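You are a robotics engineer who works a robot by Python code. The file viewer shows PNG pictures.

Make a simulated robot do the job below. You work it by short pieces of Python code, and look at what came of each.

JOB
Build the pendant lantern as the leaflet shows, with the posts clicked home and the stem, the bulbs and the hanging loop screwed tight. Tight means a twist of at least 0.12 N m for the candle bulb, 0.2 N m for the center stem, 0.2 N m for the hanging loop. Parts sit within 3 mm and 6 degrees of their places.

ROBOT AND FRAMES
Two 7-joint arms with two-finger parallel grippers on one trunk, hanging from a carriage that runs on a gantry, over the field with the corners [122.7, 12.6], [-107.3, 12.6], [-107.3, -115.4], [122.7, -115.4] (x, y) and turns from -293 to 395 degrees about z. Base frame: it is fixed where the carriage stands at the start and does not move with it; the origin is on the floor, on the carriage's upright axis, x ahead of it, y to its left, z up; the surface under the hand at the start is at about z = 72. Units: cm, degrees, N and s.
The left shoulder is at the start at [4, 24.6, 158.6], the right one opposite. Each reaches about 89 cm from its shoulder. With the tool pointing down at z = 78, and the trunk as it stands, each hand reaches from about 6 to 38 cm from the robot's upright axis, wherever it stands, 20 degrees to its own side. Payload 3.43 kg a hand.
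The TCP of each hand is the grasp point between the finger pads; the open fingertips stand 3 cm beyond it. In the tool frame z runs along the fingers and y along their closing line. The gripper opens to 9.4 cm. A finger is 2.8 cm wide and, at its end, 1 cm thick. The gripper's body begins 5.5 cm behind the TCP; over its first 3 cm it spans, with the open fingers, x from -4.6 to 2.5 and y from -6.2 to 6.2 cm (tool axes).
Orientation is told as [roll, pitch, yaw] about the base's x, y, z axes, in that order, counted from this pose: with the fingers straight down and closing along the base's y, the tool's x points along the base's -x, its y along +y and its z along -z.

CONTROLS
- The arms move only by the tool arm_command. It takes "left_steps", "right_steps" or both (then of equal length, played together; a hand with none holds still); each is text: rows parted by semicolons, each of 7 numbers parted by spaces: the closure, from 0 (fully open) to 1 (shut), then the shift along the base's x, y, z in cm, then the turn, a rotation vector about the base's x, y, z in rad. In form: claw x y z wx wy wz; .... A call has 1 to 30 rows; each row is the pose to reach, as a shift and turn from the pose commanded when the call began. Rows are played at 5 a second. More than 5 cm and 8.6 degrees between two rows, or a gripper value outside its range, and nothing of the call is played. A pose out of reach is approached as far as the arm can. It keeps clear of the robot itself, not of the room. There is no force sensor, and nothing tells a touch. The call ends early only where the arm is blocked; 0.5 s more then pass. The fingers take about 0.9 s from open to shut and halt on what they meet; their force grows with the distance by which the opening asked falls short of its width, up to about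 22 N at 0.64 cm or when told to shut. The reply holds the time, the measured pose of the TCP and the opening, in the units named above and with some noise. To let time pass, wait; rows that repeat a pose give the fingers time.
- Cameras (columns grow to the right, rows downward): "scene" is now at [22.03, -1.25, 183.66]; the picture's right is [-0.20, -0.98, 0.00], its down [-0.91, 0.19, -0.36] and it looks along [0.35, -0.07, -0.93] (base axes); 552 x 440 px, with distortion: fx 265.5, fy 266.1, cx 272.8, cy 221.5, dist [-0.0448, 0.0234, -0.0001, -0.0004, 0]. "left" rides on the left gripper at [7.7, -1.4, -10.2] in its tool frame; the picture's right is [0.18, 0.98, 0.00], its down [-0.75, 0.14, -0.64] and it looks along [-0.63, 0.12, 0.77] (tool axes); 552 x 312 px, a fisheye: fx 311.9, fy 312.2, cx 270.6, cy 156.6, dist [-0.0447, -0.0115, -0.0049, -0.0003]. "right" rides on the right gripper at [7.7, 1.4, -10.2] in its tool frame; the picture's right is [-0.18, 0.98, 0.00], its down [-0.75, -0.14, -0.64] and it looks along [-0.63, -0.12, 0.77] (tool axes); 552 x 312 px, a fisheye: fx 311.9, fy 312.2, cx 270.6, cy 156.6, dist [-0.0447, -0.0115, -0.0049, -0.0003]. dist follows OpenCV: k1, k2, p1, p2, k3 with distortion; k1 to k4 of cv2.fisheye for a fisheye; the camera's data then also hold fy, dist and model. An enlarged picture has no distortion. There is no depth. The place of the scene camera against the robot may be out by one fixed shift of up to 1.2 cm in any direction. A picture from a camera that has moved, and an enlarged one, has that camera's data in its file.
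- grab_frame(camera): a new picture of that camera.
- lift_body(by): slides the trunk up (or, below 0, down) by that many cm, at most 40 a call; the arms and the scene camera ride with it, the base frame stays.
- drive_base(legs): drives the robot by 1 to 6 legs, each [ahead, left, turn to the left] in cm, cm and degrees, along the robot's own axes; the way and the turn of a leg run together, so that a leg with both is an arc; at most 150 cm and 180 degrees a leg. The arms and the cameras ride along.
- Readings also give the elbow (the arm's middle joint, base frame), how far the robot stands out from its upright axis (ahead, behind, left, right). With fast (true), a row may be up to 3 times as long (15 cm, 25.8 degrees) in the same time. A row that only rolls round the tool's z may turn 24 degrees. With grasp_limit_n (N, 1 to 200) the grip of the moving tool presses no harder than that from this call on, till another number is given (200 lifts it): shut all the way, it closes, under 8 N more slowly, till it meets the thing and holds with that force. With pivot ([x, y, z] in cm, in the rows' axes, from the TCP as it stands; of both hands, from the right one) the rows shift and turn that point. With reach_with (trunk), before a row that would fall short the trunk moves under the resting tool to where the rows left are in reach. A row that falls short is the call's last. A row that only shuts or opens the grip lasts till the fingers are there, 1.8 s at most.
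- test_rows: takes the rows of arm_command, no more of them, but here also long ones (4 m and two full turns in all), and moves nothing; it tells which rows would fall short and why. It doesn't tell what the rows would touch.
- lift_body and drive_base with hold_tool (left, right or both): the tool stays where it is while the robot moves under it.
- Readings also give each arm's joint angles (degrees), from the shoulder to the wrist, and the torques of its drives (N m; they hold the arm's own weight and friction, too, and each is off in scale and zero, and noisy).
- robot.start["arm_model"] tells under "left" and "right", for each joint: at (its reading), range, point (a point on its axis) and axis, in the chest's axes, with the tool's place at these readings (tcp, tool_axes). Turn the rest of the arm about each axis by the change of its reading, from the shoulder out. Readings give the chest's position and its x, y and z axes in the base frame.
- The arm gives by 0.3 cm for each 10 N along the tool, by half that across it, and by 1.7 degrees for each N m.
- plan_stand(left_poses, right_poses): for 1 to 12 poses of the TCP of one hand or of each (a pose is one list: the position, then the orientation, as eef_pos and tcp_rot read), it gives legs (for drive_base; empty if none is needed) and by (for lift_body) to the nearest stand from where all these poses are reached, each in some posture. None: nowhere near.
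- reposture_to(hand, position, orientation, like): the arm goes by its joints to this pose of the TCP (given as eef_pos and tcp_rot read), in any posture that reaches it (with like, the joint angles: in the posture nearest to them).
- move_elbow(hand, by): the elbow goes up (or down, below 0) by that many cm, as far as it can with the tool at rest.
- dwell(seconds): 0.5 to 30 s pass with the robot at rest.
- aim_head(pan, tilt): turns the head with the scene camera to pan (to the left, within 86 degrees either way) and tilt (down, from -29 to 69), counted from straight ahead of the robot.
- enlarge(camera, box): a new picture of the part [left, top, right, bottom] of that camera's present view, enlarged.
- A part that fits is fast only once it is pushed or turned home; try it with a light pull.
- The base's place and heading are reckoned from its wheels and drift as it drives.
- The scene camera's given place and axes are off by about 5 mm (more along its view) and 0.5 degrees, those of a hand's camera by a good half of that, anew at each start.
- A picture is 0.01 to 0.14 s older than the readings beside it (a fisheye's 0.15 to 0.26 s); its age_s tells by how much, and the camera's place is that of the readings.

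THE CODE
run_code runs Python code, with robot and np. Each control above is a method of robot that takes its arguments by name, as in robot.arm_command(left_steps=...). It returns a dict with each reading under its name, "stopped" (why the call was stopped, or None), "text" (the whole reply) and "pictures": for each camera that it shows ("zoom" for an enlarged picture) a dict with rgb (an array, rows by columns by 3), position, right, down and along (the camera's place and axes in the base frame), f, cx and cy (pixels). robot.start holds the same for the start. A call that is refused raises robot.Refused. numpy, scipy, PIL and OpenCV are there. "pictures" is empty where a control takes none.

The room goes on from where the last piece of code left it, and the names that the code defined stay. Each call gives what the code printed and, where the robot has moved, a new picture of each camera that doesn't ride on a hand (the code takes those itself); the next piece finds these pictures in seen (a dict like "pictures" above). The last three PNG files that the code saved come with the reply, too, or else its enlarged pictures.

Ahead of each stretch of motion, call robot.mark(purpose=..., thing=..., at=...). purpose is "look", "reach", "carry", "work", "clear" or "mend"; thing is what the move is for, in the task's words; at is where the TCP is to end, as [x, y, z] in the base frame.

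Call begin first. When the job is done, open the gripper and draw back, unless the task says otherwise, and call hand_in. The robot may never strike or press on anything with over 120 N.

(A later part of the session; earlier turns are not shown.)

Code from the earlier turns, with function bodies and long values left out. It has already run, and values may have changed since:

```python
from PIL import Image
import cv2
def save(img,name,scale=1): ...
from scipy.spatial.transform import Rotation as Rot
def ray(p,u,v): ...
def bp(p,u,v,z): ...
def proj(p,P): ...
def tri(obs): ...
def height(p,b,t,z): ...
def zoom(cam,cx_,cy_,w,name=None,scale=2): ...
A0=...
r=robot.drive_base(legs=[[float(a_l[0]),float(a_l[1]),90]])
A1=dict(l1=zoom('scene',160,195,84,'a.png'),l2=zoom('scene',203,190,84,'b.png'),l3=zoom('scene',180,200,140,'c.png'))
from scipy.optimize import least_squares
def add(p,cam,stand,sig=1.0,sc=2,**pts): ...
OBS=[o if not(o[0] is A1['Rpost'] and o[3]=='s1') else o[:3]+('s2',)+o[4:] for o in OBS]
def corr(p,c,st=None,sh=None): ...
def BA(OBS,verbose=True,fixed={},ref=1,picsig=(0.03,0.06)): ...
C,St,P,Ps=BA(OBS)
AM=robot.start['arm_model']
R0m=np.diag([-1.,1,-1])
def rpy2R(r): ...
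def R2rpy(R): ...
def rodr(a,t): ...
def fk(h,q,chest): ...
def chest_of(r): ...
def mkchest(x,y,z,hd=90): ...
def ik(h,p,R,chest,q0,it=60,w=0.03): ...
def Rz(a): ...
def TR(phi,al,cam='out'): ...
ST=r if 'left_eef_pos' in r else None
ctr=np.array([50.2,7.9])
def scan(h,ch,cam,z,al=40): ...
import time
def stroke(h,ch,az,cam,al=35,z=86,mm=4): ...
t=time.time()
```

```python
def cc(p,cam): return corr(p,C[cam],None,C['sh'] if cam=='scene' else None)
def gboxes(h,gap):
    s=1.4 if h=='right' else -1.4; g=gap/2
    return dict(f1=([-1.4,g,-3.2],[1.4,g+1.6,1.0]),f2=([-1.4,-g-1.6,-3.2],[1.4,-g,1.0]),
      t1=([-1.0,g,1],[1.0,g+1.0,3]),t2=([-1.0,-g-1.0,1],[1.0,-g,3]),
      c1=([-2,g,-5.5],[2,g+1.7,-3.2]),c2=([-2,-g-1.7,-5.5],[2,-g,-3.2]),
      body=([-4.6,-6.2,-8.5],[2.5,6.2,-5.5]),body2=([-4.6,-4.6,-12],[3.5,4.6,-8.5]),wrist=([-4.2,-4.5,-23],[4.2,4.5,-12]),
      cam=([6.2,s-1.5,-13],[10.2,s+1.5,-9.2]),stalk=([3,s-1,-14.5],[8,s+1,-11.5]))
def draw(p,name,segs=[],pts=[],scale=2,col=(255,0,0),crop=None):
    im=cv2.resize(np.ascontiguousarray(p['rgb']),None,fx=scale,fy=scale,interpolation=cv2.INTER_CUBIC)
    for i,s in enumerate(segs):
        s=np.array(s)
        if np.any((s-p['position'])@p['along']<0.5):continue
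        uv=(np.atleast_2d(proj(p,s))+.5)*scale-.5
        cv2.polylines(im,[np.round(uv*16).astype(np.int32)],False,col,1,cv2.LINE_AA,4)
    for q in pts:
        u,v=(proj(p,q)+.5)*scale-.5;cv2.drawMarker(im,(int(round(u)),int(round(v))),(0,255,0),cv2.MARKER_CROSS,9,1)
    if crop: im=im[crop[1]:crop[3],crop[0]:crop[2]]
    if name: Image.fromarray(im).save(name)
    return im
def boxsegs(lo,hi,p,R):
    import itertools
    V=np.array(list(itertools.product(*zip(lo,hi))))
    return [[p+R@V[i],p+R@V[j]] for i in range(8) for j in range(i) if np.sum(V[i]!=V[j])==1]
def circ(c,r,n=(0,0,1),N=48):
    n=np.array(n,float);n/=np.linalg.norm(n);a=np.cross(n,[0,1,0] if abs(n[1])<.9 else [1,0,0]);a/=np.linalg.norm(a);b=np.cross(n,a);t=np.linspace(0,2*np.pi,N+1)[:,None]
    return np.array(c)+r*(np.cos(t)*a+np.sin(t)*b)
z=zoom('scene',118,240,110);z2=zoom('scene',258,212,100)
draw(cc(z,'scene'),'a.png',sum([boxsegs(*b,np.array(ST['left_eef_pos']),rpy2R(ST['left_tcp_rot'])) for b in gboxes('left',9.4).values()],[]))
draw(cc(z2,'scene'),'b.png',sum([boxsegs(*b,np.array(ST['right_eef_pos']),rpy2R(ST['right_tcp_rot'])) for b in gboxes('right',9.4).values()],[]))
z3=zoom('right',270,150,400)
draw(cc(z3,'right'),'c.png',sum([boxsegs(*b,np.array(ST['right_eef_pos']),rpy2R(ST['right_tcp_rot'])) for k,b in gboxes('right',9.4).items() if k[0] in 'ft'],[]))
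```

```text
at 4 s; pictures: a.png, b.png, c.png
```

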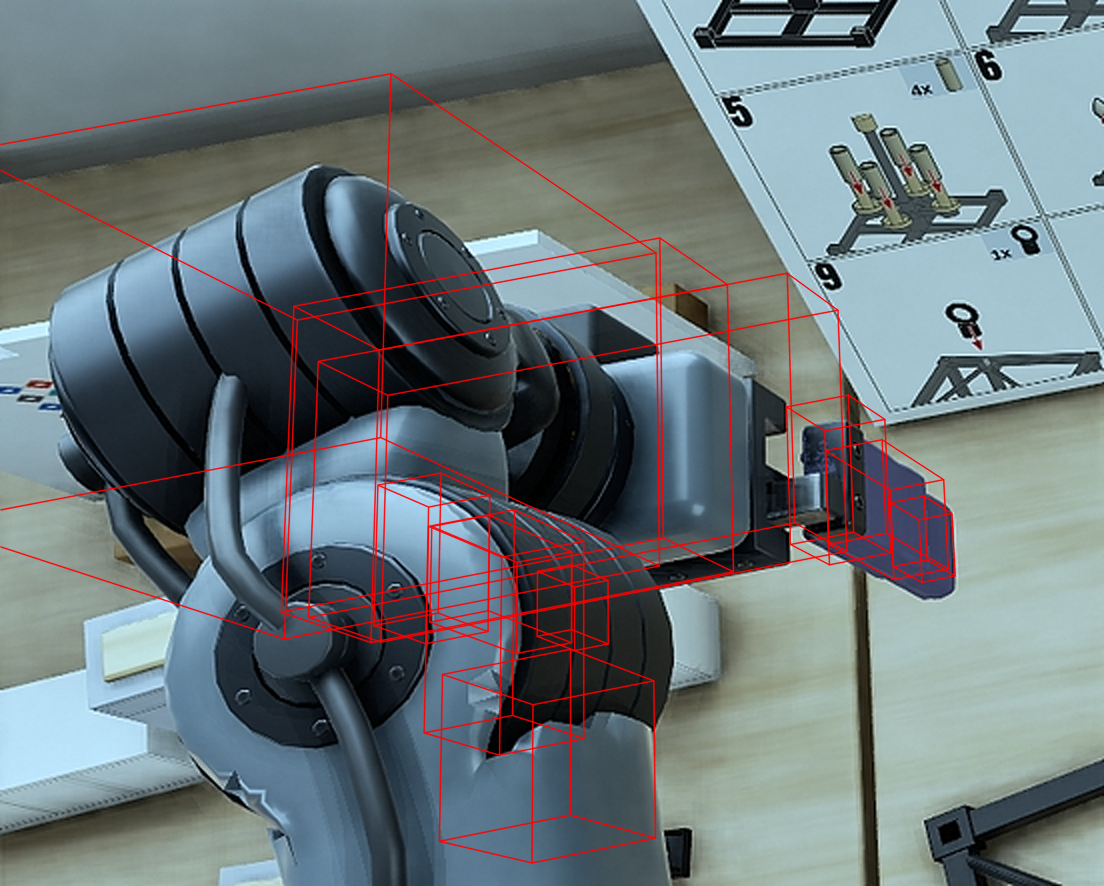

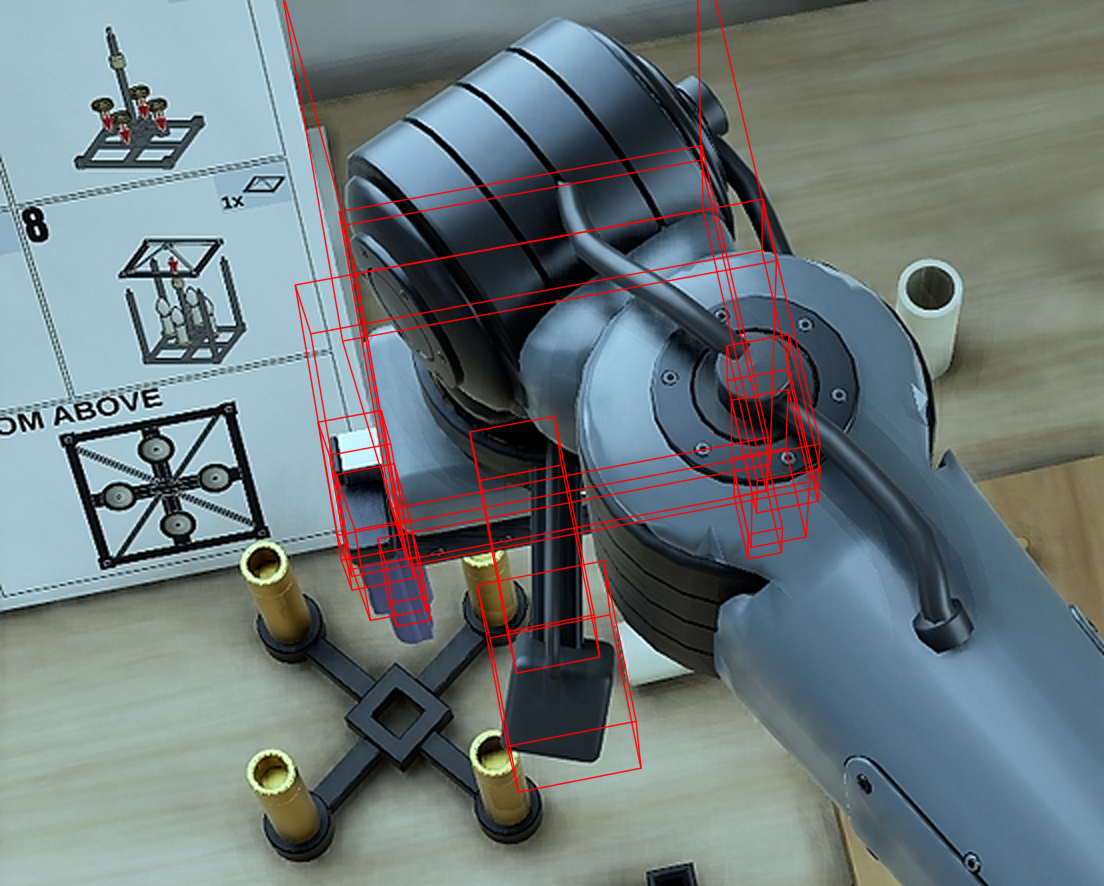

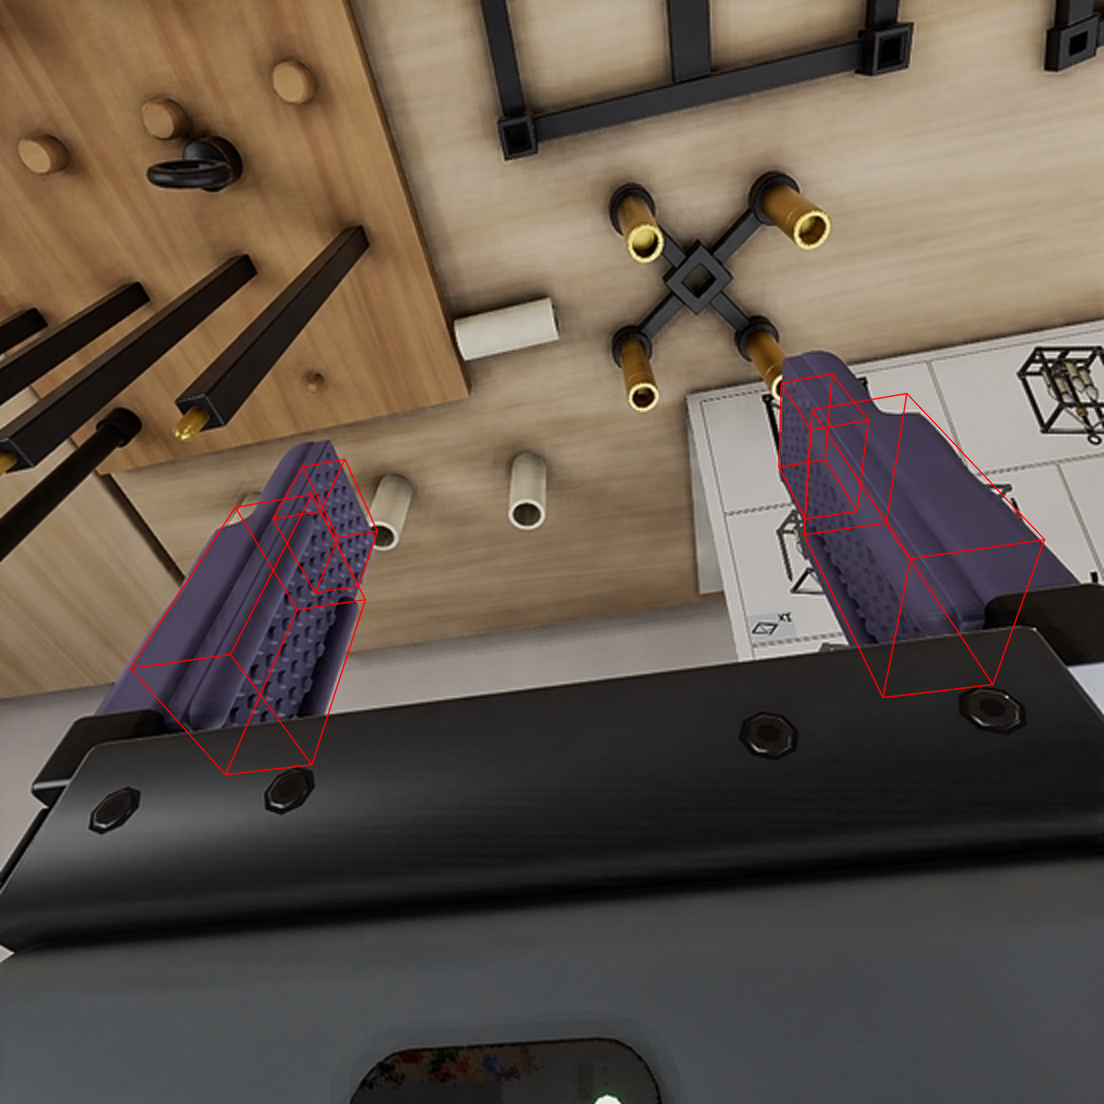

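```python
def D(p,u,v,sc=2): return ray(p,(u+.5)/sc-.5,(v+.5)/sc-.5)
def BP(p,u,v,z,sc=2): return bp(p,(u+.5)/sc-.5,(v+.5)/sc-.5,z)
def onaxis(p,u,v,xy,sc=2):
    w=D(p,u,v,sc);o=p['position'];s=np.dot(np.array(xy)[:2]-o[:2],w[:2])/np.dot(w[:2],w[:2]);return o+s*w
def c0(p,cam): return corr(p,C[cam],St[0],C['sh'] if cam=='scene' else None)
Rs=cc(A1['Rstem'],'right');Rp=cc(A1['Rpost'],'right');B0=c0(A0['board'],'scene');B1=cc(A1['board'],'scene');Rc=cc(A1['Rclu'],'right')
sx=P['stem'][:2]
def prof(xy,lst): return [circ([*xy[:2],z],r_) for z,r_ in lst]
stem=prof(sx,[(100.76,.3),(98.8,.3),(98.8,.65),(94.1,.65),(93.6,1.25),(91.4,1.25),(75.5,.65),(75.5,1.0),(74,1.0)])
for nm,pt in[('rodtop',(268,750)),('collar top',(455,580)),('collar bot',(525,510)),('foot top',(823,228))]: print(nm,onaxis(Rs,*pt,sx))
bulb=lambda xy,dz=0:prof(xy,[(79.85+dz,.2),(79.0+dz,.8),(78+dz,1.35),(77+dz,1.65),(76.2+dz,1.7),(75.2+dz,1.4),(74.4+dz,.8)])
sg=stem+sum([bulb(P['b%d'%i]) for i in(1,2,3,4)],[])
draw(Rs,'a.png',sg);draw(Rp,'b.png',sg);draw(B0,'c.png',sg)
```

```text
rodtop [90.27 28.22 98.65]
collar top [90.24 28.29 93.37]
collar bot [90.26 28.23 90.8 ]
foot top [90.29 28.18 75.66]
at 4 s; pictures: a.png, b.png, c.png
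```

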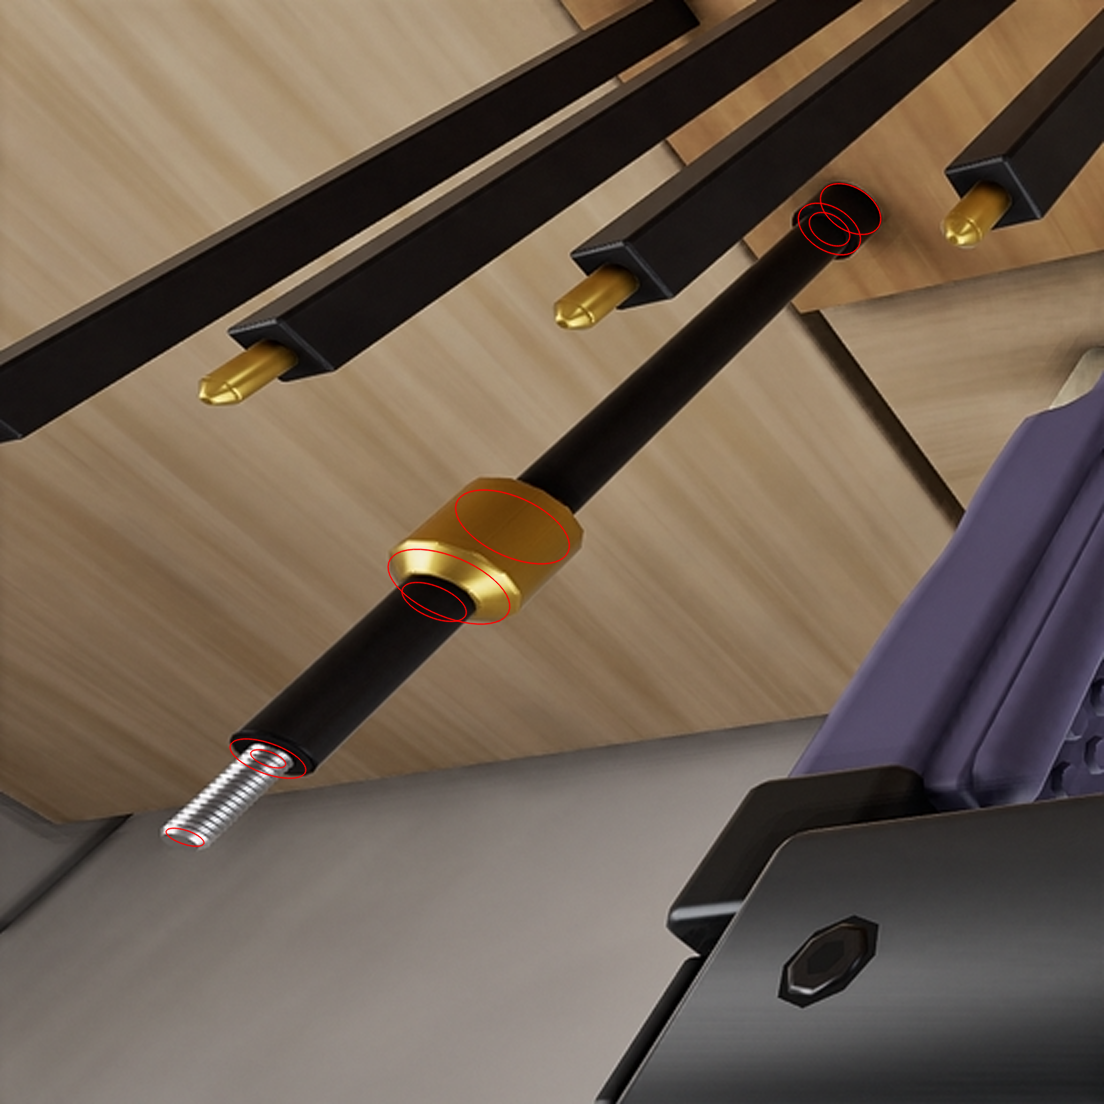

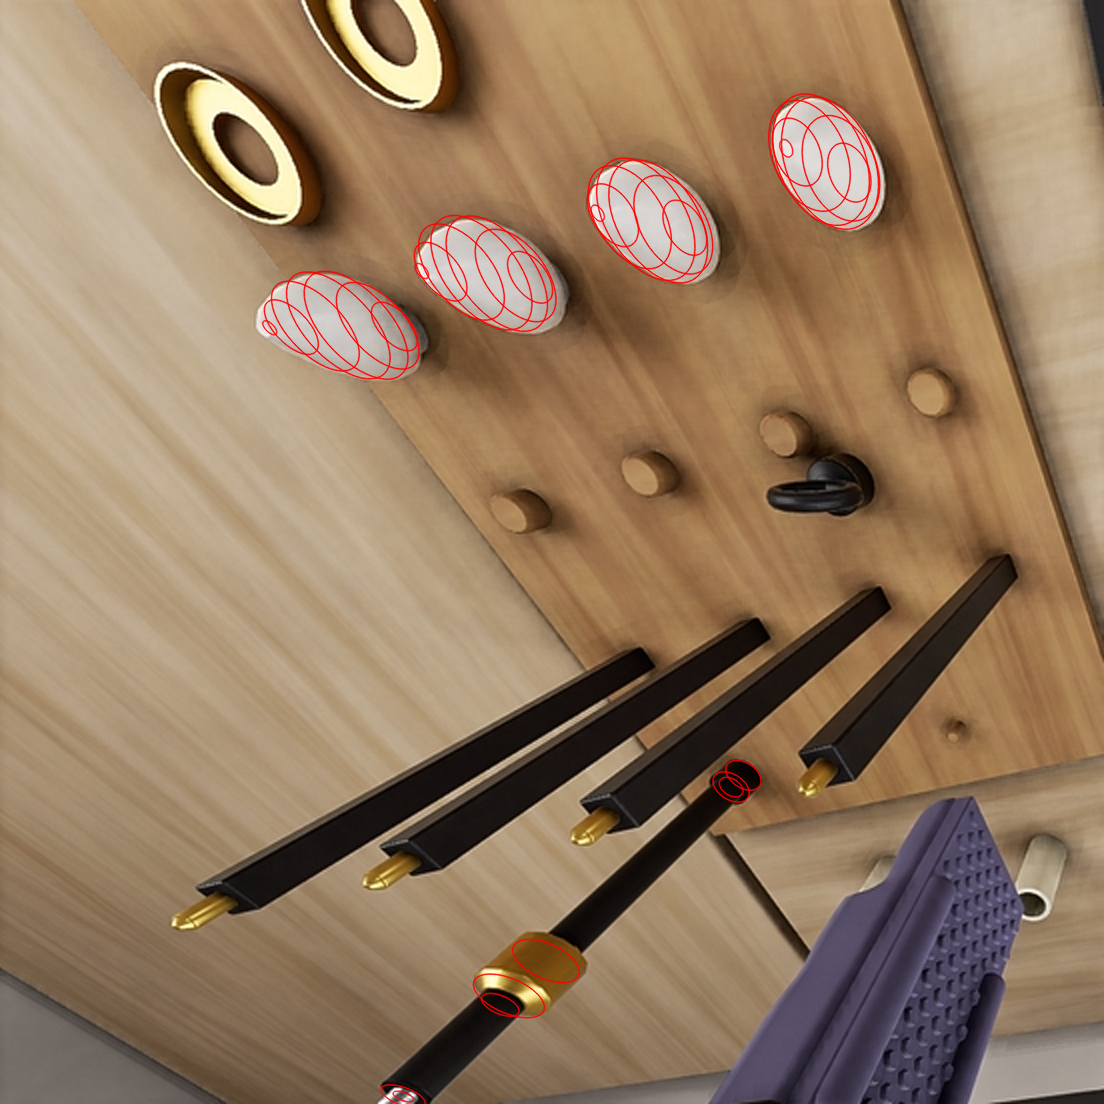

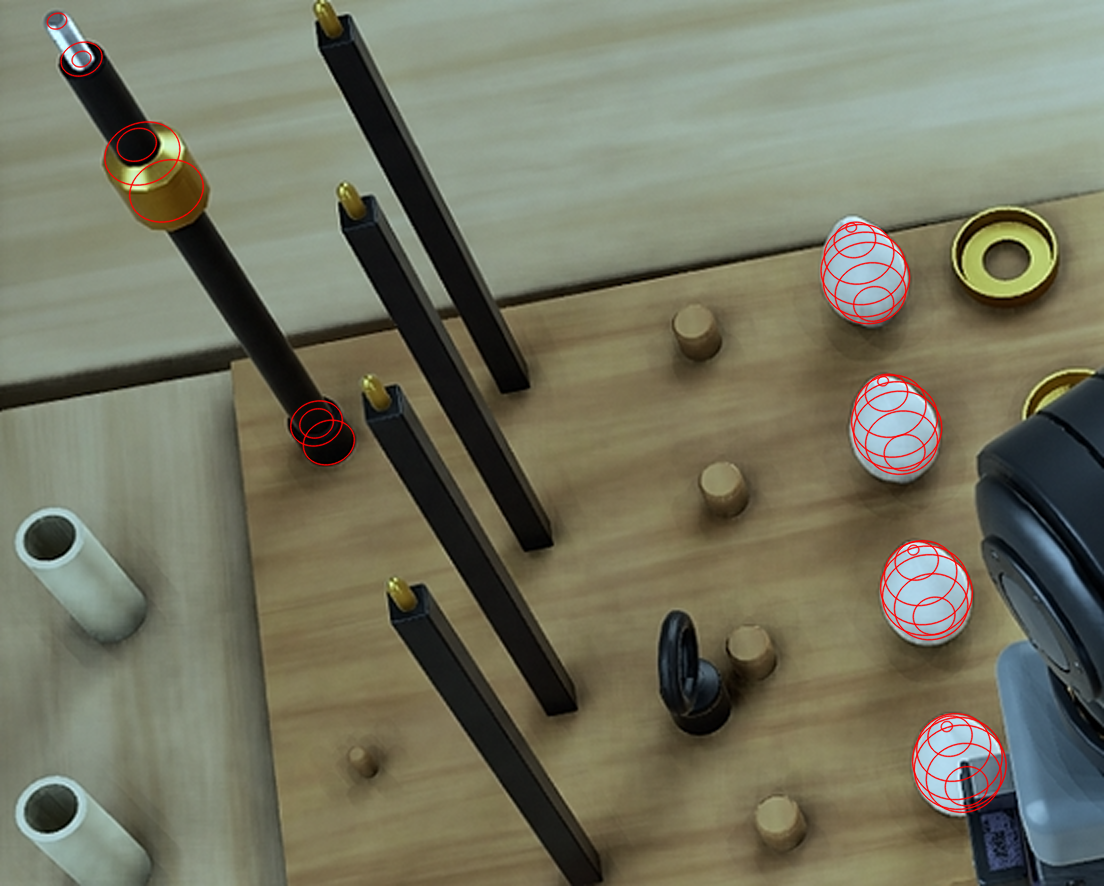

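```python
from scipy.interpolate import PchipInterpolator
def gboxes(h,gap):
    s=1.4 if h=='right' else -1.4; g=gap/2
    return dict(f1=([-1.45,g,-3.2],[1.45,g+1.6,1.0]),f2=([-1.45,-g-1.6,-3.2],[1.45,-g,1.0]),
      t1=([-1.4,g,1],[1.4,g+1.0,3]),t2=([-1.4,-g-1.0,1],[1.4,-g,3]),
      c1=([-1.8,g,-5.5],[1.8,g+1.6,-3.2]),c2=([-1.8,-g-1.6,-5.5],[1.8,-g,-3.2]),
      body=([-2.6,-max(4.6,g+1.5),-8.5],[2.5,max(4.6,g+1.5),-5.5]),mot=([-4.6,-2.5,-12],[0,2.5,-5.5]),body2=([-3,-4.6,-12],[3,4.6,-8.5]),wrist=([-4.2,-4.5,-23],[4.2,4.5,-12]),
      cam=([6.2,s-1.4,-13],[9.9,s+1.4,-9.2]),stalk=([3,s-1,-14.5],[8,s+1,-11.5]))
def cylpts(xy,r_,z0,z1): return np.concatenate([circ([xy[0],xy[1],z],r_,N=8) for z in np.linspace(z0,z1,max(2,int((z1-z0)/.7)+1))])
def linepts(a,b): return np.linspace(a,b,max(2,int(np.linalg.norm(np.array(a)-b)/.7)))
def gridpts(x0,x1,y0,y1,z,d=1.): return np.array([[x,y,z] for x in np.arange(x0,x1+.01,d) for y in np.arange(y0,y1+.01,d)])
ZT=72.4
WORLD={}
for i in(1,2,3,4): WORLD['p%d'%i]=cylpts(P['p%d'%i],.8,74,97.9);WORLD['b%d'%i]=np.r_[cylpts(P['b%d'%i],1.7,75,77.5),cylpts(P['b%d'%i],.7,78,80)];WORLD['g%d'%i]=cylpts(P['g%d'%i],.9,74,75.2)
for i in(1,2,3): WORLD['s%d'%i]=cylpts(P['s%d'%i],1.3,ZT,78.4)
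WORLD['stem']=np.r_[cylpts(sx,.7,74,100.8),cylpts(sx,1.3,90.5,93.8)]
WORLD['board']=gridpts(66.5,95.5,-5,31,74,1.2)
WORLD['leaflet']=np.concatenate([linepts([x,33,ZT],[x,50,96]) for x in np.arange(8,53,1.5)])
WORLD['loop']=cylpts([77,15.3],1.5,74,79)
for k in('cNE','cNW','cSE','cSW'):WORLD[k]=cylpts(P[k],.85,ZT,80.2)
WORLD['top']=np.concatenate([linepts(P[a],P[b]) for a,b in(('tNE','tNW'),('tNW','tSW'),('tSW','tSE'),('tSE','tNE'),('thub','tNE'),('thub','tNW'),('thub','tSE'),('thub','tSW'))])
WORLD['base']=np.concatenate([linepts(P[a]-[0,0,.8],P[b]-[0,0,.8]) for a,b in(('bNE','bNW'),('bNW','bSW'),('bSW','bSE'),('bSE','bNE'))]+[cylpts(P[k],1.1,73.5,74.4) for k in('bNE','bNW','bSE','bSW')])
def boxdist(pts,p,R,boxes):
    q=(pts-p)@R;best=(99,None)
    for k,(lo,hi) in boxes.items():
        e=np.maximum(np.array(lo)-q,q-np.array(hi));d=(np.linalg.norm(np.maximum(e,0),axis=1)+np.minimum(e.max(1),0)).min()
        if d<best[0]:best=(d,k)
    return best
def corners(h,p,R,gap):
    import itertools
    return np.concatenate([p+np.array(list(itertools.product(*zip(lo,hi))))@R.T for lo,hi in gboxes(h,gap).values()])
def clear(h,path,skip=(),thr=2.0,gapmin=0):
    out={}
    for i,(p,R,c) in enumerate(path):
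        gap=max(9.4*(1-c),gapmin);bx=gboxes(h,gap)
        for n,pts in WORLD.items():
            if n in skip or np.linalg.norm(pts-p,axis=1).min()>28:continue
            d,k=boxdist(pts,p,R,bx)
            if d<thr and (n not in out or d<out[n][0]):out[n]=(round(float(d),2),k,i)
        d=corners(h,p,R,gap)[:,2].min()-ZT
        if d<thr and('table' not in out or d<out['table'][0]):out['table']=(round(float(d),2),'',i)
    return out
CMD={};LAST=[ST]
def sync(r,hs=('left','right')):
    for h in hs: CMD[h]=[np.array(r[h+'_eef_pos'],float),rpy2R(r[h+'_tcp_rot']),CMD[h][2] if h in CMD else 0.]
def G(gap): return float(np.clip(1-gap/9.4,0,1))
def mkpath(h,wps,v=4.2,w=7.8,n=None,start=None,ease=True):
    """wps: list of (p,R,claw); None keeps the former value. Smooth path, eased at both ends."""
    cur=list(start or CMD[h]);W=[cur]
    for wp in wps:
        cur=[np.array(wp[0],float) if wp[0] is not None else cur[0],wp[1] if wp[1] is not None else cur[1],wp[2] if len(wp)>2 and wp[2] is not None else cur[2]];W.append(cur)
    rv=[Rot.from_matrix(W[i][1].T@W[i+1][1]).as_rotvec() for i in range(len(W)-1)]
    cost=[]
    for i,a in enumerate(rv):
        ang=np.degrees(np.linalg.norm(a));roll=ang>1 and np.hypot(a[0],a[1])<1e-3 and np.linalg.norm(W[i+1][0]-W[i][0])<1e-6
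        cost.append(max(np.linalg.norm(W[i+1][0]-W[i][0])/v,ang/w,0.3))
    s=np.r_[0,np.cumsum(cost)];f=PchipInterpolator(s,np.array([x[0] for x in W]))
    def at(t):
        i=min(np.searchsorted(s,t,side='right')-1,len(rv)-1);u=(t-s[i])/(s[i+1]-s[i])
        return (f(t),W[i][1]@Rot.from_rotvec(rv[i]*u).as_matrix(),W[i][2]+(W[i+1][2]-W[i][2])*u)
    tt=np.linspace(0,s[-1],400);pp=f(tt);ii=np.minimum(np.searchsorted(s,tt[:-1],side='right')-1,len(rv)-1)
    dc=np.maximum(np.linalg.norm(np.diff(pp,axis=0),axis=1)/v,np.array([np.degrees(np.linalg.norm(rv[i]))/w/cost[i] for i in ii])*(tt[1]-tt[0]));dc=np.maximum(dc,1e-3*(tt[1]-tt[0]));cs=np.r_[0,np.cumsum(dc)]
    N=n or int(np.ceil(cs[-1]+(1.0 if ease and cs[-1]>1.5 else 0)));N=max(N,1)
    wt=np.ones(N)
    if ease and N>2: wt[0]=wt[-1]=.5
    u=np.cumsum(wt)/wt.sum()
    return [at(np.interp(x*cs[-1],cs,tt)) for x in u]
def rows(h,path):
    p0,R0,_=CMD[h];out=[];prev=np.zeros(3)
    for p,R,c in path:
        a=Rot.from_matrix(R@R0.T).as_rotvec();n=np.linalg.norm(a)
        if n>1e-6:
            cands=[a*(1+k*2*np.pi/n) for k in(-1,0,1)];a=min(cands,key=lambda x:np.linalg.norm(x-prev))
        prev=a
        out.append(' '.join(['%.4f'%np.clip(c,0,1)]+['%.3f'%x for x in p-p0]+['%.5f'%x for x in a]))
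    return '; '.join(out)
def show(r,hs=('left','right')):
    for h in hs:
        e=np.array(r[h+'_eef_pos'])-CMD[h][0];er=np.degrees(Rot.from_matrix(rpy2R(r[h+'_tcp_rot'])@CMD[h][1].T).as_rotvec())
        print(h[0],'t',r['time'],'pos',r[h+'_eef_pos'],'err',e,er,'gap',r[h+'_finger_gap'],'q',r[h+'_joint angles'],'tau',r[h+'_joint torques'])
def play(left=None,right=None,quiet=False,**kw):
    paths={h:list(p) for h,p in(('left',left),('right',right)) if p};N=max(len(p) for p in paths.values())
    for p in paths.values(): p+=[p[-1]]*(N-len(p))
    nch=int(np.ceil(N/30));sz=int(np.ceil(N/nch))
    for k in range(0,N,sz):
        r=robot.arm_command(**{h+'_steps':rows(h,p[k:k+sz]) for h,p in paths.items()},**kw);LAST[0]=r
        for h,p in paths.items(): CMD[h]=list(p[k:k+sz][-1])
        extra=[l for l in r['text'].split('\n') if not any(l.startswith(x) for x in('time','left_','right_','trunk travel','robot x','stands out','chest','head pan'))]
        if extra:print(extra)
        if r['stopped']: print('STOPPED',r['stopped']);show(r,paths);raise RuntimeError('stopped')
    if not quiet: show(r,paths)
    return r
def test(**paths):
    kw={}
    for h,p in paths.items():
        idx=np.unique(np.round(np.linspace(0,len(p)-1,min(30,len(p)))).astype(int));kw[h+'_steps']=rows(h,[p[i] for i in idx])
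    t=robot.test_rows(**kw);print(t['text']);return t
def V(az): return TR(az,0)   # vertical tool, camera toward azimuth az
ch=mkchest(48,-19,142)
for h,p,R in[('left',[46,23.3,78.3],V(-52)),('left',[44.4,7.9,88],V(-90)),('right',[90.2,28.3,97],V(-90)),('right',[50.2,7.9,100],V(-90)),('left',[40.7,3,75.5],TR(-90,30)),('right',[92,-2,76.5],TR(-90,35)),('right',[92,6,76.5],TR(-90,35))]:
    q,e,m,_=ik(h,np.array(p,float),R,ch,ST[h+'_joint angles']);print(h,p,q.round(),round(e,2),round(m))
robot.mark(purpose='reach',thing='candle cluster and center stem',at=[58.2,20.5,106.2])
r=robot.drive_base(legs=[[13,7.4,0]],hold_tool='both');print(r['stopped'],r['robot x, y, heading'])
r=robot.lift_body(by=-16,hold_tool='both');print(r['text']);LAST[0]=r;sync(r)
```

```text
left [46, 23.3, 78.3] [ 10.  -7. -29.  63.   4. -75.  64.] 0.0 16
left [44.4, 7.9, 88] [-10.  10. -42. 107.   1. -93.  42.] 0.0 22
right [90.2, 28.3, 97] [  13.    5.   21.   91.    2. -105.  -23.] 0.0 10
right [50.2, 7.9, 100] [  -7.    6.  -44.  122.   -1. -112.   45.] 0.0 3
left [40.7, 3, 75.5] [-36.  -7. -25.  89.  28. -23.  -7.] 0.0 16
right [92, -2, 76.5] [-49.  27.   6.  91.  -9.  -6.  27.] 0.0 17
right [92, 6, 76.5] [-38.  27.   6.  88. -14. -13.  27.] 0.0 28
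None [53.26, -27.89, 89.8]
time: 6.4
left_eef_pos: [20.46, 16.94, 109.41]
left_tcp_rot: [0.1, 0.0, 89.7]
left_finger_gap: 9.41
left_joint angles: [3.7, 2.3, 8.5, 96.1, 9.6, -100.3, -18.1]
left_joint torques: [16.24, 1.62, -0.34, 7.33, -0.03, 0.08, 0.06]
left_elbow: [26.86, -18.74, 124.81]
left hand out of reach, approached as far as the arm can: row 1
right_eef_pos: [58.19, 20.49, 106.19]
right_tcp_rot: [0.0, 0.0, 89.5]
right_finger_gap: 9.41
right_joint angles: [15.1, -6.6, -22.7, 75.6, -2.4, -92.0, 26.0]
right_joint torques: [9.58, -4.36, 0.52, 9.6, 0.03, -0.1, -0.04]
right_elbow: [72.75, -12.59, 127.27]
trunk travel left (down, up): [-73.9, 4.2]
robot x, y, heading: [53.26, -27.88, 89.8]
stands out: [53.7, 9.4, 39.2, 31.0]
chest position: [53.13, -27.99, 158.66]
chest axes: [[0.0063, 1.0, 0.0], [-1.0, 0.0063, 0.0], [0.0, 0.0, 1.0]]
head pan, tilt: [-11.8, 68.8]
at 6 s; pictures: scene
```

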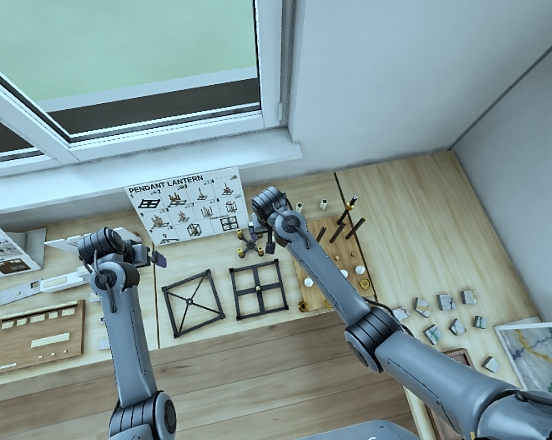

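```python
poses=[('left',[46,23.3,78.3],V(-52)),('left',[44.4,7.9,88],V(-90)),('left',[40.7,3,75.5],TR(-110,30)),('right',[90.2,28.3,97],V(-90)),('right',[90.2,28.3,107],V(-90)),('right',[62,24,107],V(-90)),('right',[50.2,7.9,104],V(-90)),('right',[50.2,7.9,99],V(-90))]
for x,y,z in[(53.2,-28,145),(53.2,-22,147),(53.2,-18,150),(55,-16,152),(58,-18,151),(58,-14,154),(55,-12,156)]:
    ch=mkchest(x,y,z);s=''
    for h,p,R in poses:
        q,e,m,_=ik(h,np.array(p,float),R,ch,ST[h+'_joint angles'],w=0.01);s+=' | e%.1f m%d j4 %d j6 %d'%(e,m,q[3],q[5])
    print((x,y,z),s)
print(robot.plan_stand(left_poses=[list(p)+list(R2rpy(R)) for h,p,R in poses if h=='left'],right_poses=[list(p)+list(R2rpy(R)) for h,p,R in poses if h=='right']))
```

```text
(53.2, -28, 145)  | e0.0 m13 j4 28 j6 -60 | e0.0 m25 j4 94 j6 -88 | e0.0 m19 j4 82 j6 -30 | e0.0 m19 j4 69 j6 -95 | e0.0 m5 j4 81 j6 -109 | e0.0 m2 j4 89 j6 -112 | e0.0 m2 j4 105 j6 -112 | e0.0 m9 j4 99 j6 -105
(53.2, -22, 147)  | e0.0 m14 j4 45 j6 -64 | e0.0 m29 j4 98 j6 -84 | e0.0 m18 j4 81 j6 -23 | e0.0 m18 j4 81 j6 -96 | e0.0 m3 j4 94 j6 -111 | e0.0 m1 j4 100 j6 -113 | e0.0 m4 j4 111 j6 -110 | e0.0 m12 j4 104 j6 -102
(53.2, -18, 150)  | e0.0 m14 j4 45 j6 -60 | e0.0 m31 j4 97 j6 -78 | e0.0 m18 j4 75 j6 -15 | e0.0 m21 j4 85 j6 -93 | e0.0 m5 j4 99 j6 -109 | e0.0 m4 j4 104 j6 -110 | e0.0 m8 j4 111 j6 -106 | e0.0 m16 j4 104 j6 -98
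(55, -16, 152)  | e0.0 m15 j4 45 j6 -56 | e0.0 m30 j4 96 j6 -74 | e0.0 m17 j4 70 j6 -11 | e0.0 m23 j4 86 j6 -91 | e0.0 m8 j4 101 j6 -106 | e0.0 m7 j4 104 j6 -107 | e0.0 m12 j4 108 j6 -102 | e0.0 m20 j4 101 j6 -94
(58, -18, 151)  | e0.0 m15 j4 47 j6 -58 | e0.0 m29 j4 98 j6 -76 | e0.0 m18 j4 73 j6 -15 | e0.0 m22 j4 86 j6 -92 | e0.0 m7 j4 100 j6 -107 | e0.0 m7 j4 99 j6 -107 | e0.0 m10 j4 103 j6 -104 | e0.0 m18 j4 96 j6 -96
(58, -14, 154)  | e0.0 m15 j4 45 j6 -53 | e0.0 m28 j4 95 j6 -69 | e0.0 m18 j4 65 j6 -7 | e0.0 m23 j4 88 j6 -88 | e0.0 m10 j4 104 j6 -104 | e0.0 m10 j4 102 j6 -104 | e0.0 m15 j4 103 j6 -99 | e0.0 m23 j4 95 j6 -91
(55, -12, 156)  | e0.0 m14 j4 36 j6 -48 | e0.0 m28 j4 90 j6 -65 | e0.0 m16 j4 57 j6 -1 | e0.0 m23 j4 86 j6 -85 | e0.0 m13 j4 103 j6 -101 | e0.0 m13 j4 105 j6 -101 | e0.0 m18 j4 106 j6 -96 | e0.0 m26 j4 98 j6 -88
{'stopped': None, 'text': 'legs: [[7.5, 0.0, 0.0]]\nby: -30.0', 'legs': [[7.5, 0.0, 0.0]], 'by': -30.0, 'pictures': {}}
at 6 s; pictures: scene
```

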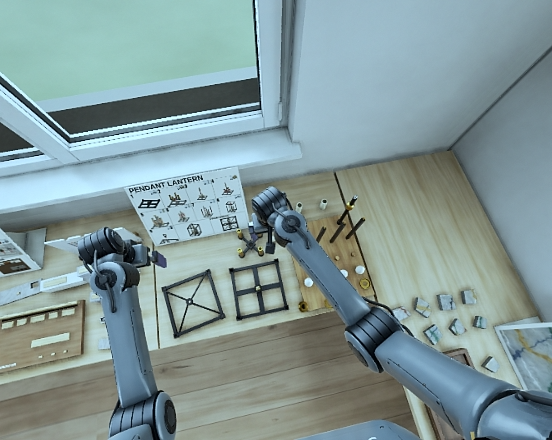

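```python
robot.mark(purpose='reach',thing='candle cluster',at=[46,23.3,86])
r=robot.drive_base(legs=[[12,0,0]]);print(r['stopped'],r['robot x, y, heading'])
r=robot.lift_body(by=-7.5);LAST[0]=r;sync(r);show(r);print(r['chest position'],r['robot x, y, heading'])
pl=mkpath('left',[([38,24,96],V(-62),G(6)),([P['cSW'][0],P['cSW'][1],86],V(-52),G(4.2))])
pr=mkpath('right',[([68,31,104.5],V(-90),G(8)),([sx[0],sx[1],105.2],V(-90),G(4.5))],n=len(pl))
print(len(pl),clear('left',pl),clear('right',pr));test(left=pl,right=pr)
```

```text
None [53.42, -16.01, 89.5]
l t 9.4 pos [20.43, 28.76, 101.89] err [0. 0. 0.] [0. 0. 0.] gap 9.41 q [3.7, 2.2, 8.7, 96.2, 9.1, -100.3, -17.8] tau [16.15, 1.05, -0.25, 7.04, -0.05, 0.12, 0.03]
r t 9.4 pos [58.33, 32.58, 98.57] err [0. 0. 0.] [0. 0. 0.] gap 9.41 q [15.2, -6.6, -22.5, 75.6, -3.9, -92.1, 27.3] tau [9.78, -4.31, 1.11, 9.46, 0.08, -0.03, -0.07]
[53.14, -16.07, 151.07] [53.42, -15.97, 89.5]
9 {} {'stem': (1.4, 't2', 7)}
right hand would fall short: row 6, 7, 8, 9 (row 6: the arm would meet the robot's body; short by 4.0 cm and 0.0 degrees; another posture of the arm reaches the last pose; with reach_with the robot looks for a place from which the rows are in reach)
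at 9 s; pictures: scene
```

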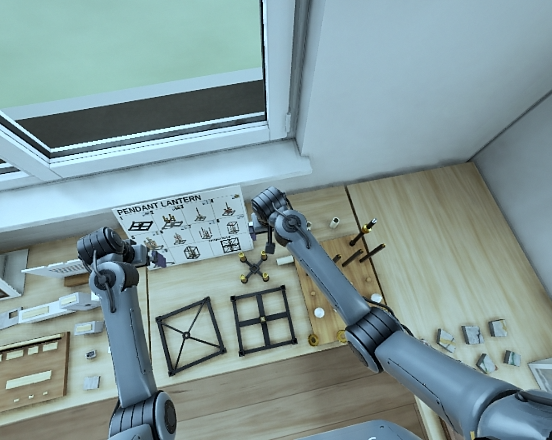

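```python
pr=mkpath('right',[([70,32,104.5],V(-55),G(8)),([sx[0],sx[1],105.4],V(-10),G(4.5))])
pl=mkpath('left',[([38,24,96],V(-62),G(6)),([P['cSW'][0],P['cSW'][1],86],V(-52),G(4.2))],n=len(pr))
print(len(pl),clear('left',pl),clear('right',pr));t=test(left=pl,right=pr)
if 'short' not in t['text']:
    r=play(left=pl,right=pr)
    A2=dict(L=zoom('left',250,90,300,'a.png'),R=zoom('right',280,130,300,'b.png'),S=zoom('scene',262,295,110,'c.png'))
```

```text
12 {} {}
right hand would fall short: row 5, 6, 7, 8, 9, 10, 11, 12 (row 5: the arm would meet the robot's body; short by 2.7 cm and 7.0 degrees; another posture of the arm reaches the last pose; with reach_with the robot looks for a place from which the rows are in reach)
at 9 s; pictures: scene
```

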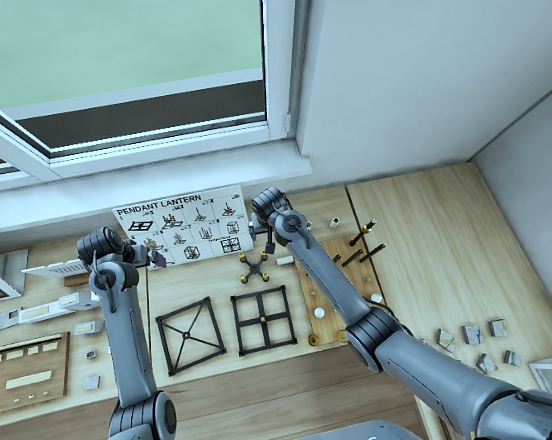

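```python
def ok(h,path):
    idx=np.unique(np.round(np.linspace(0,len(path)-1,min(30,len(path)))).astype(int))
    t=robot.test_rows(**{h+'_steps':rows(h,[path[i] for i in idx])})['text']
    return t
ch=chest_of(LAST[0])
for az in(-180,-150,-120,-90,-60,-30,0):
    s=''
    for z in(100,102,104,106,108):
        pr=mkpath('right',[([64,32,98.6],V(az+.01),0),([72,32,z],None,0)])
        t=ok('right',pr);q,e,m,_=ik('right',pr[-1][0],pr[-1][1],ch,LAST[0]['right_joint angles'],w=0)
        s+=' %s(%d,%d)'%('X' if 'short' in t else 'ok',q[5],q[6])
    print(az,s)
print(t)
```

```text
-180  ok(-96,72) ok(-100,74) ok(-103,80) ok(-106,86) ok(-108,90)
-150  ok(-96,53) ok(-99,54) ok(-102,57) ok(-105,60) ok(-108,63)
-120  ok(-96,34) ok(-99,34) ok(-102,35) ok(-105,35) ok(-108,36)
-90  ok(-96,14) ok(-99,14) ok(-102,12) ok(-105,11) ok(-108,9)
-60  ok(-96,-4) ok(-99,-5) ok(-102,-9) ok(-105,-14) ok(-108,-17)
-30  ok(-96,-23) ok(-100,-26) ok(-103,-33) ok(-106,-40) ok(-108,-45)
0  ok(-97,-42) ok(-101,-48) ok(-103,-59) ok(-106,-68) ok(-108,-74)
every row is in reach
at 9 s; pictures: scene
```

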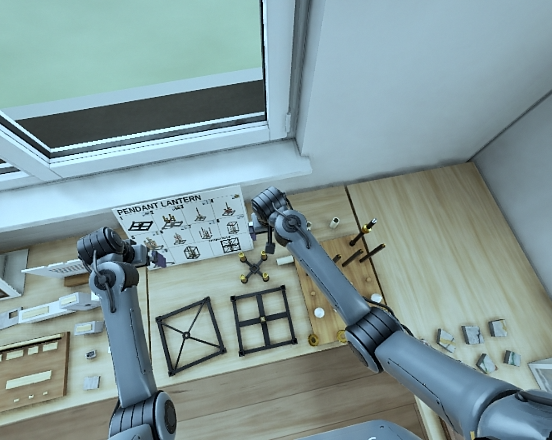

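```python
for az in(-170,-130,-90,-10):
  for y in(32,36):
    pr=mkpath('right',[([72,y,104.5],V((az-90)/2),G(8)),([sx[0],sx[1],105.4],V(az),G(4.5))])
    print(az,y,len(pr),ok('right',pr))
q=LAST[0]['right_joint angles']
for p,R,c in pr:
    q,e,m,pts=ik('right',p,R,ch,q,w=0,it=15);print(p,q.round(),pts[3])
```

```text
-170 32 12 every row is in reach
-170 36 12 every row is in reach
-130 32 10 every row is in reach
-130 36 10 every row is in reach
-90 32 10 right hand would fall short: row 7, 8, 9, 10 (row 7: the arm would meet the robot's body; short by 3.7 cm and 0.0 degrees; another posture of the arm reaches the last pose; with reach_with the robot looks for a place from which the rows are in reach)
-90 36 10 right hand would fall short: row 7, 8, 9, 10 (row 7: the arm would meet the robot's body; short by 0.9 cm and 0.0 degrees; another posture of the arm reaches the last pose; with reach_with the robot looks for a place from which the rows are in reach)
-10 32 12 right hand would fall short: row 5, 6, 7, 8, 9, 10, 11, 12 (row 5: the arm would meet the robot's body; short by 2.7 cm and 7.0 degrees; another posture of the arm reaches the last pose; with reach_with the robot looks for a place from which the rows are in reach)
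-10 36 12 every row is in reach
[59.38 33.34 99.34] [ 16.  -6. -20.  76.  -6. -93.  24.] [ 73.02  -0.18 119.61]
[ 61.62  34.52 100.8 ] [ 17.  -6. -16.  77. -11. -95.  17.] [ 73.45   0.36 119.76]
[ 64.03  35.29 102.12] [ 17.  -6. -12.  79. -16. -97.  10.] [ 73.84   0.65 119.82]
[ 66.58  35.74 103.22] [ 17.  -6.  -7.  81. -20. -99.   3.] [ 74.19   0.76 119.83]
[ 69.28  35.95 104.04] [  17.   -5.   -2.   82.  -24. -101.   -5.] [ 74.51   0.78 119.8 ]
[ 72.1   36.   104.51] [  17.   -5.    2.   83.  -28. -102.  -13.] [ 74.89   0.79 119.77]
[ 75.08  35.65 104.78] [  17.   -5.    7.   85.  -32. -103.  -22.] [ 75.28   0.56 119.64]
[ 78.26  34.72 105.01] [  16.   -5.   12.   87.  -34. -104.  -32.] [ 75.57  -0.06 119.37]
[ 81.62  33.27 105.2 ] [  14.   -5.   17.   90.  -36. -105.  -44.] [ 75.78  -0.94 119.03]
[ 85.12  31.42 105.33] [  13.   -5.   22.   93.  -36. -106.  -56.] [ 75.98  -1.96 118.68]
[ 88.54  29.38 105.39] [  11.   -5.   28.   96.  -35. -107.  -69.] [ 76.21  -2.95 118.37]
[ 90.23  28.31 105.4 ] [  10.   -5.   29.   98.  -33. -107.  -77.] [ 76.53  -3.6  118.18]
at 9 s; pictures: scene
```

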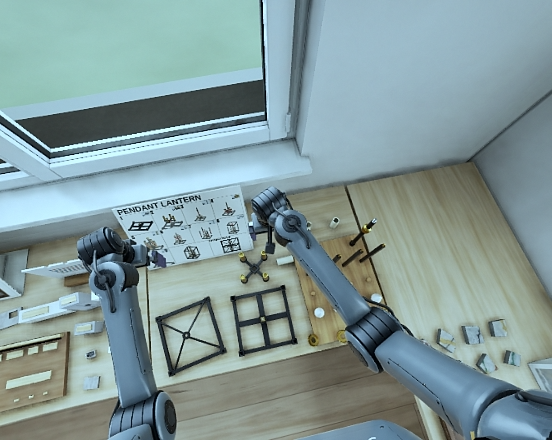

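```python
pr=mkpath('right',[([72,36,104.3],V(-45),G(8)),([sx[0],sx[1],105.4],V(-10),G(4.5))])
pl=mkpath('left',[([38,24,96],V(-62),G(6)),([P['cSW'][0],P['cSW'][1],86],V(-52),G(4.2))],n=len(pr))
print(len(pl),clear('left',pl),clear('right',pr));t=test(left=pl,right=pr)
if 'short' not in t['text']:
    r=play(left=pl,right=pr)
    A2=dict(L=zoom('left',250,90,300,'a.png'),R=zoom('right',280,130,300,'b.png'),S=zoom('scene',262,295,110,'c.png'))
```

```text
12 {} {}
every row is in reach
["left joints allow a turn about the tool's z of: [360.0, 0.0]", "right joints allow a turn about the tool's z of: [50.0, -120.0]"]
l t 13.1 pos [46.12, 23.42, 85.94] err [ 0.16  0.07 -0.06] [0.  0.  0.2] gap 4.17 q [2.0, -10.0, -20.5, 68.6, 28.4, -71.8, 32.4] tau [14.16, -4.99, -1.92, 6.03, -0.05, 0.13, 0.06]
r t 13.1 pos [90.54, 28.16, 105.41] err [ 0.31 -0.15  0.01] [-0.21 -0.06  0.2 ] gap 4.55 q [11.9, -6.5, 33.1, 96.9, -42.1, -108.2, -71.7] tau [8.16, 2.6, -0.99, 8.91, 0.07, -0.11, -0.04]
at 13 s; pictures: scene, a.png, b.png, c.png
```

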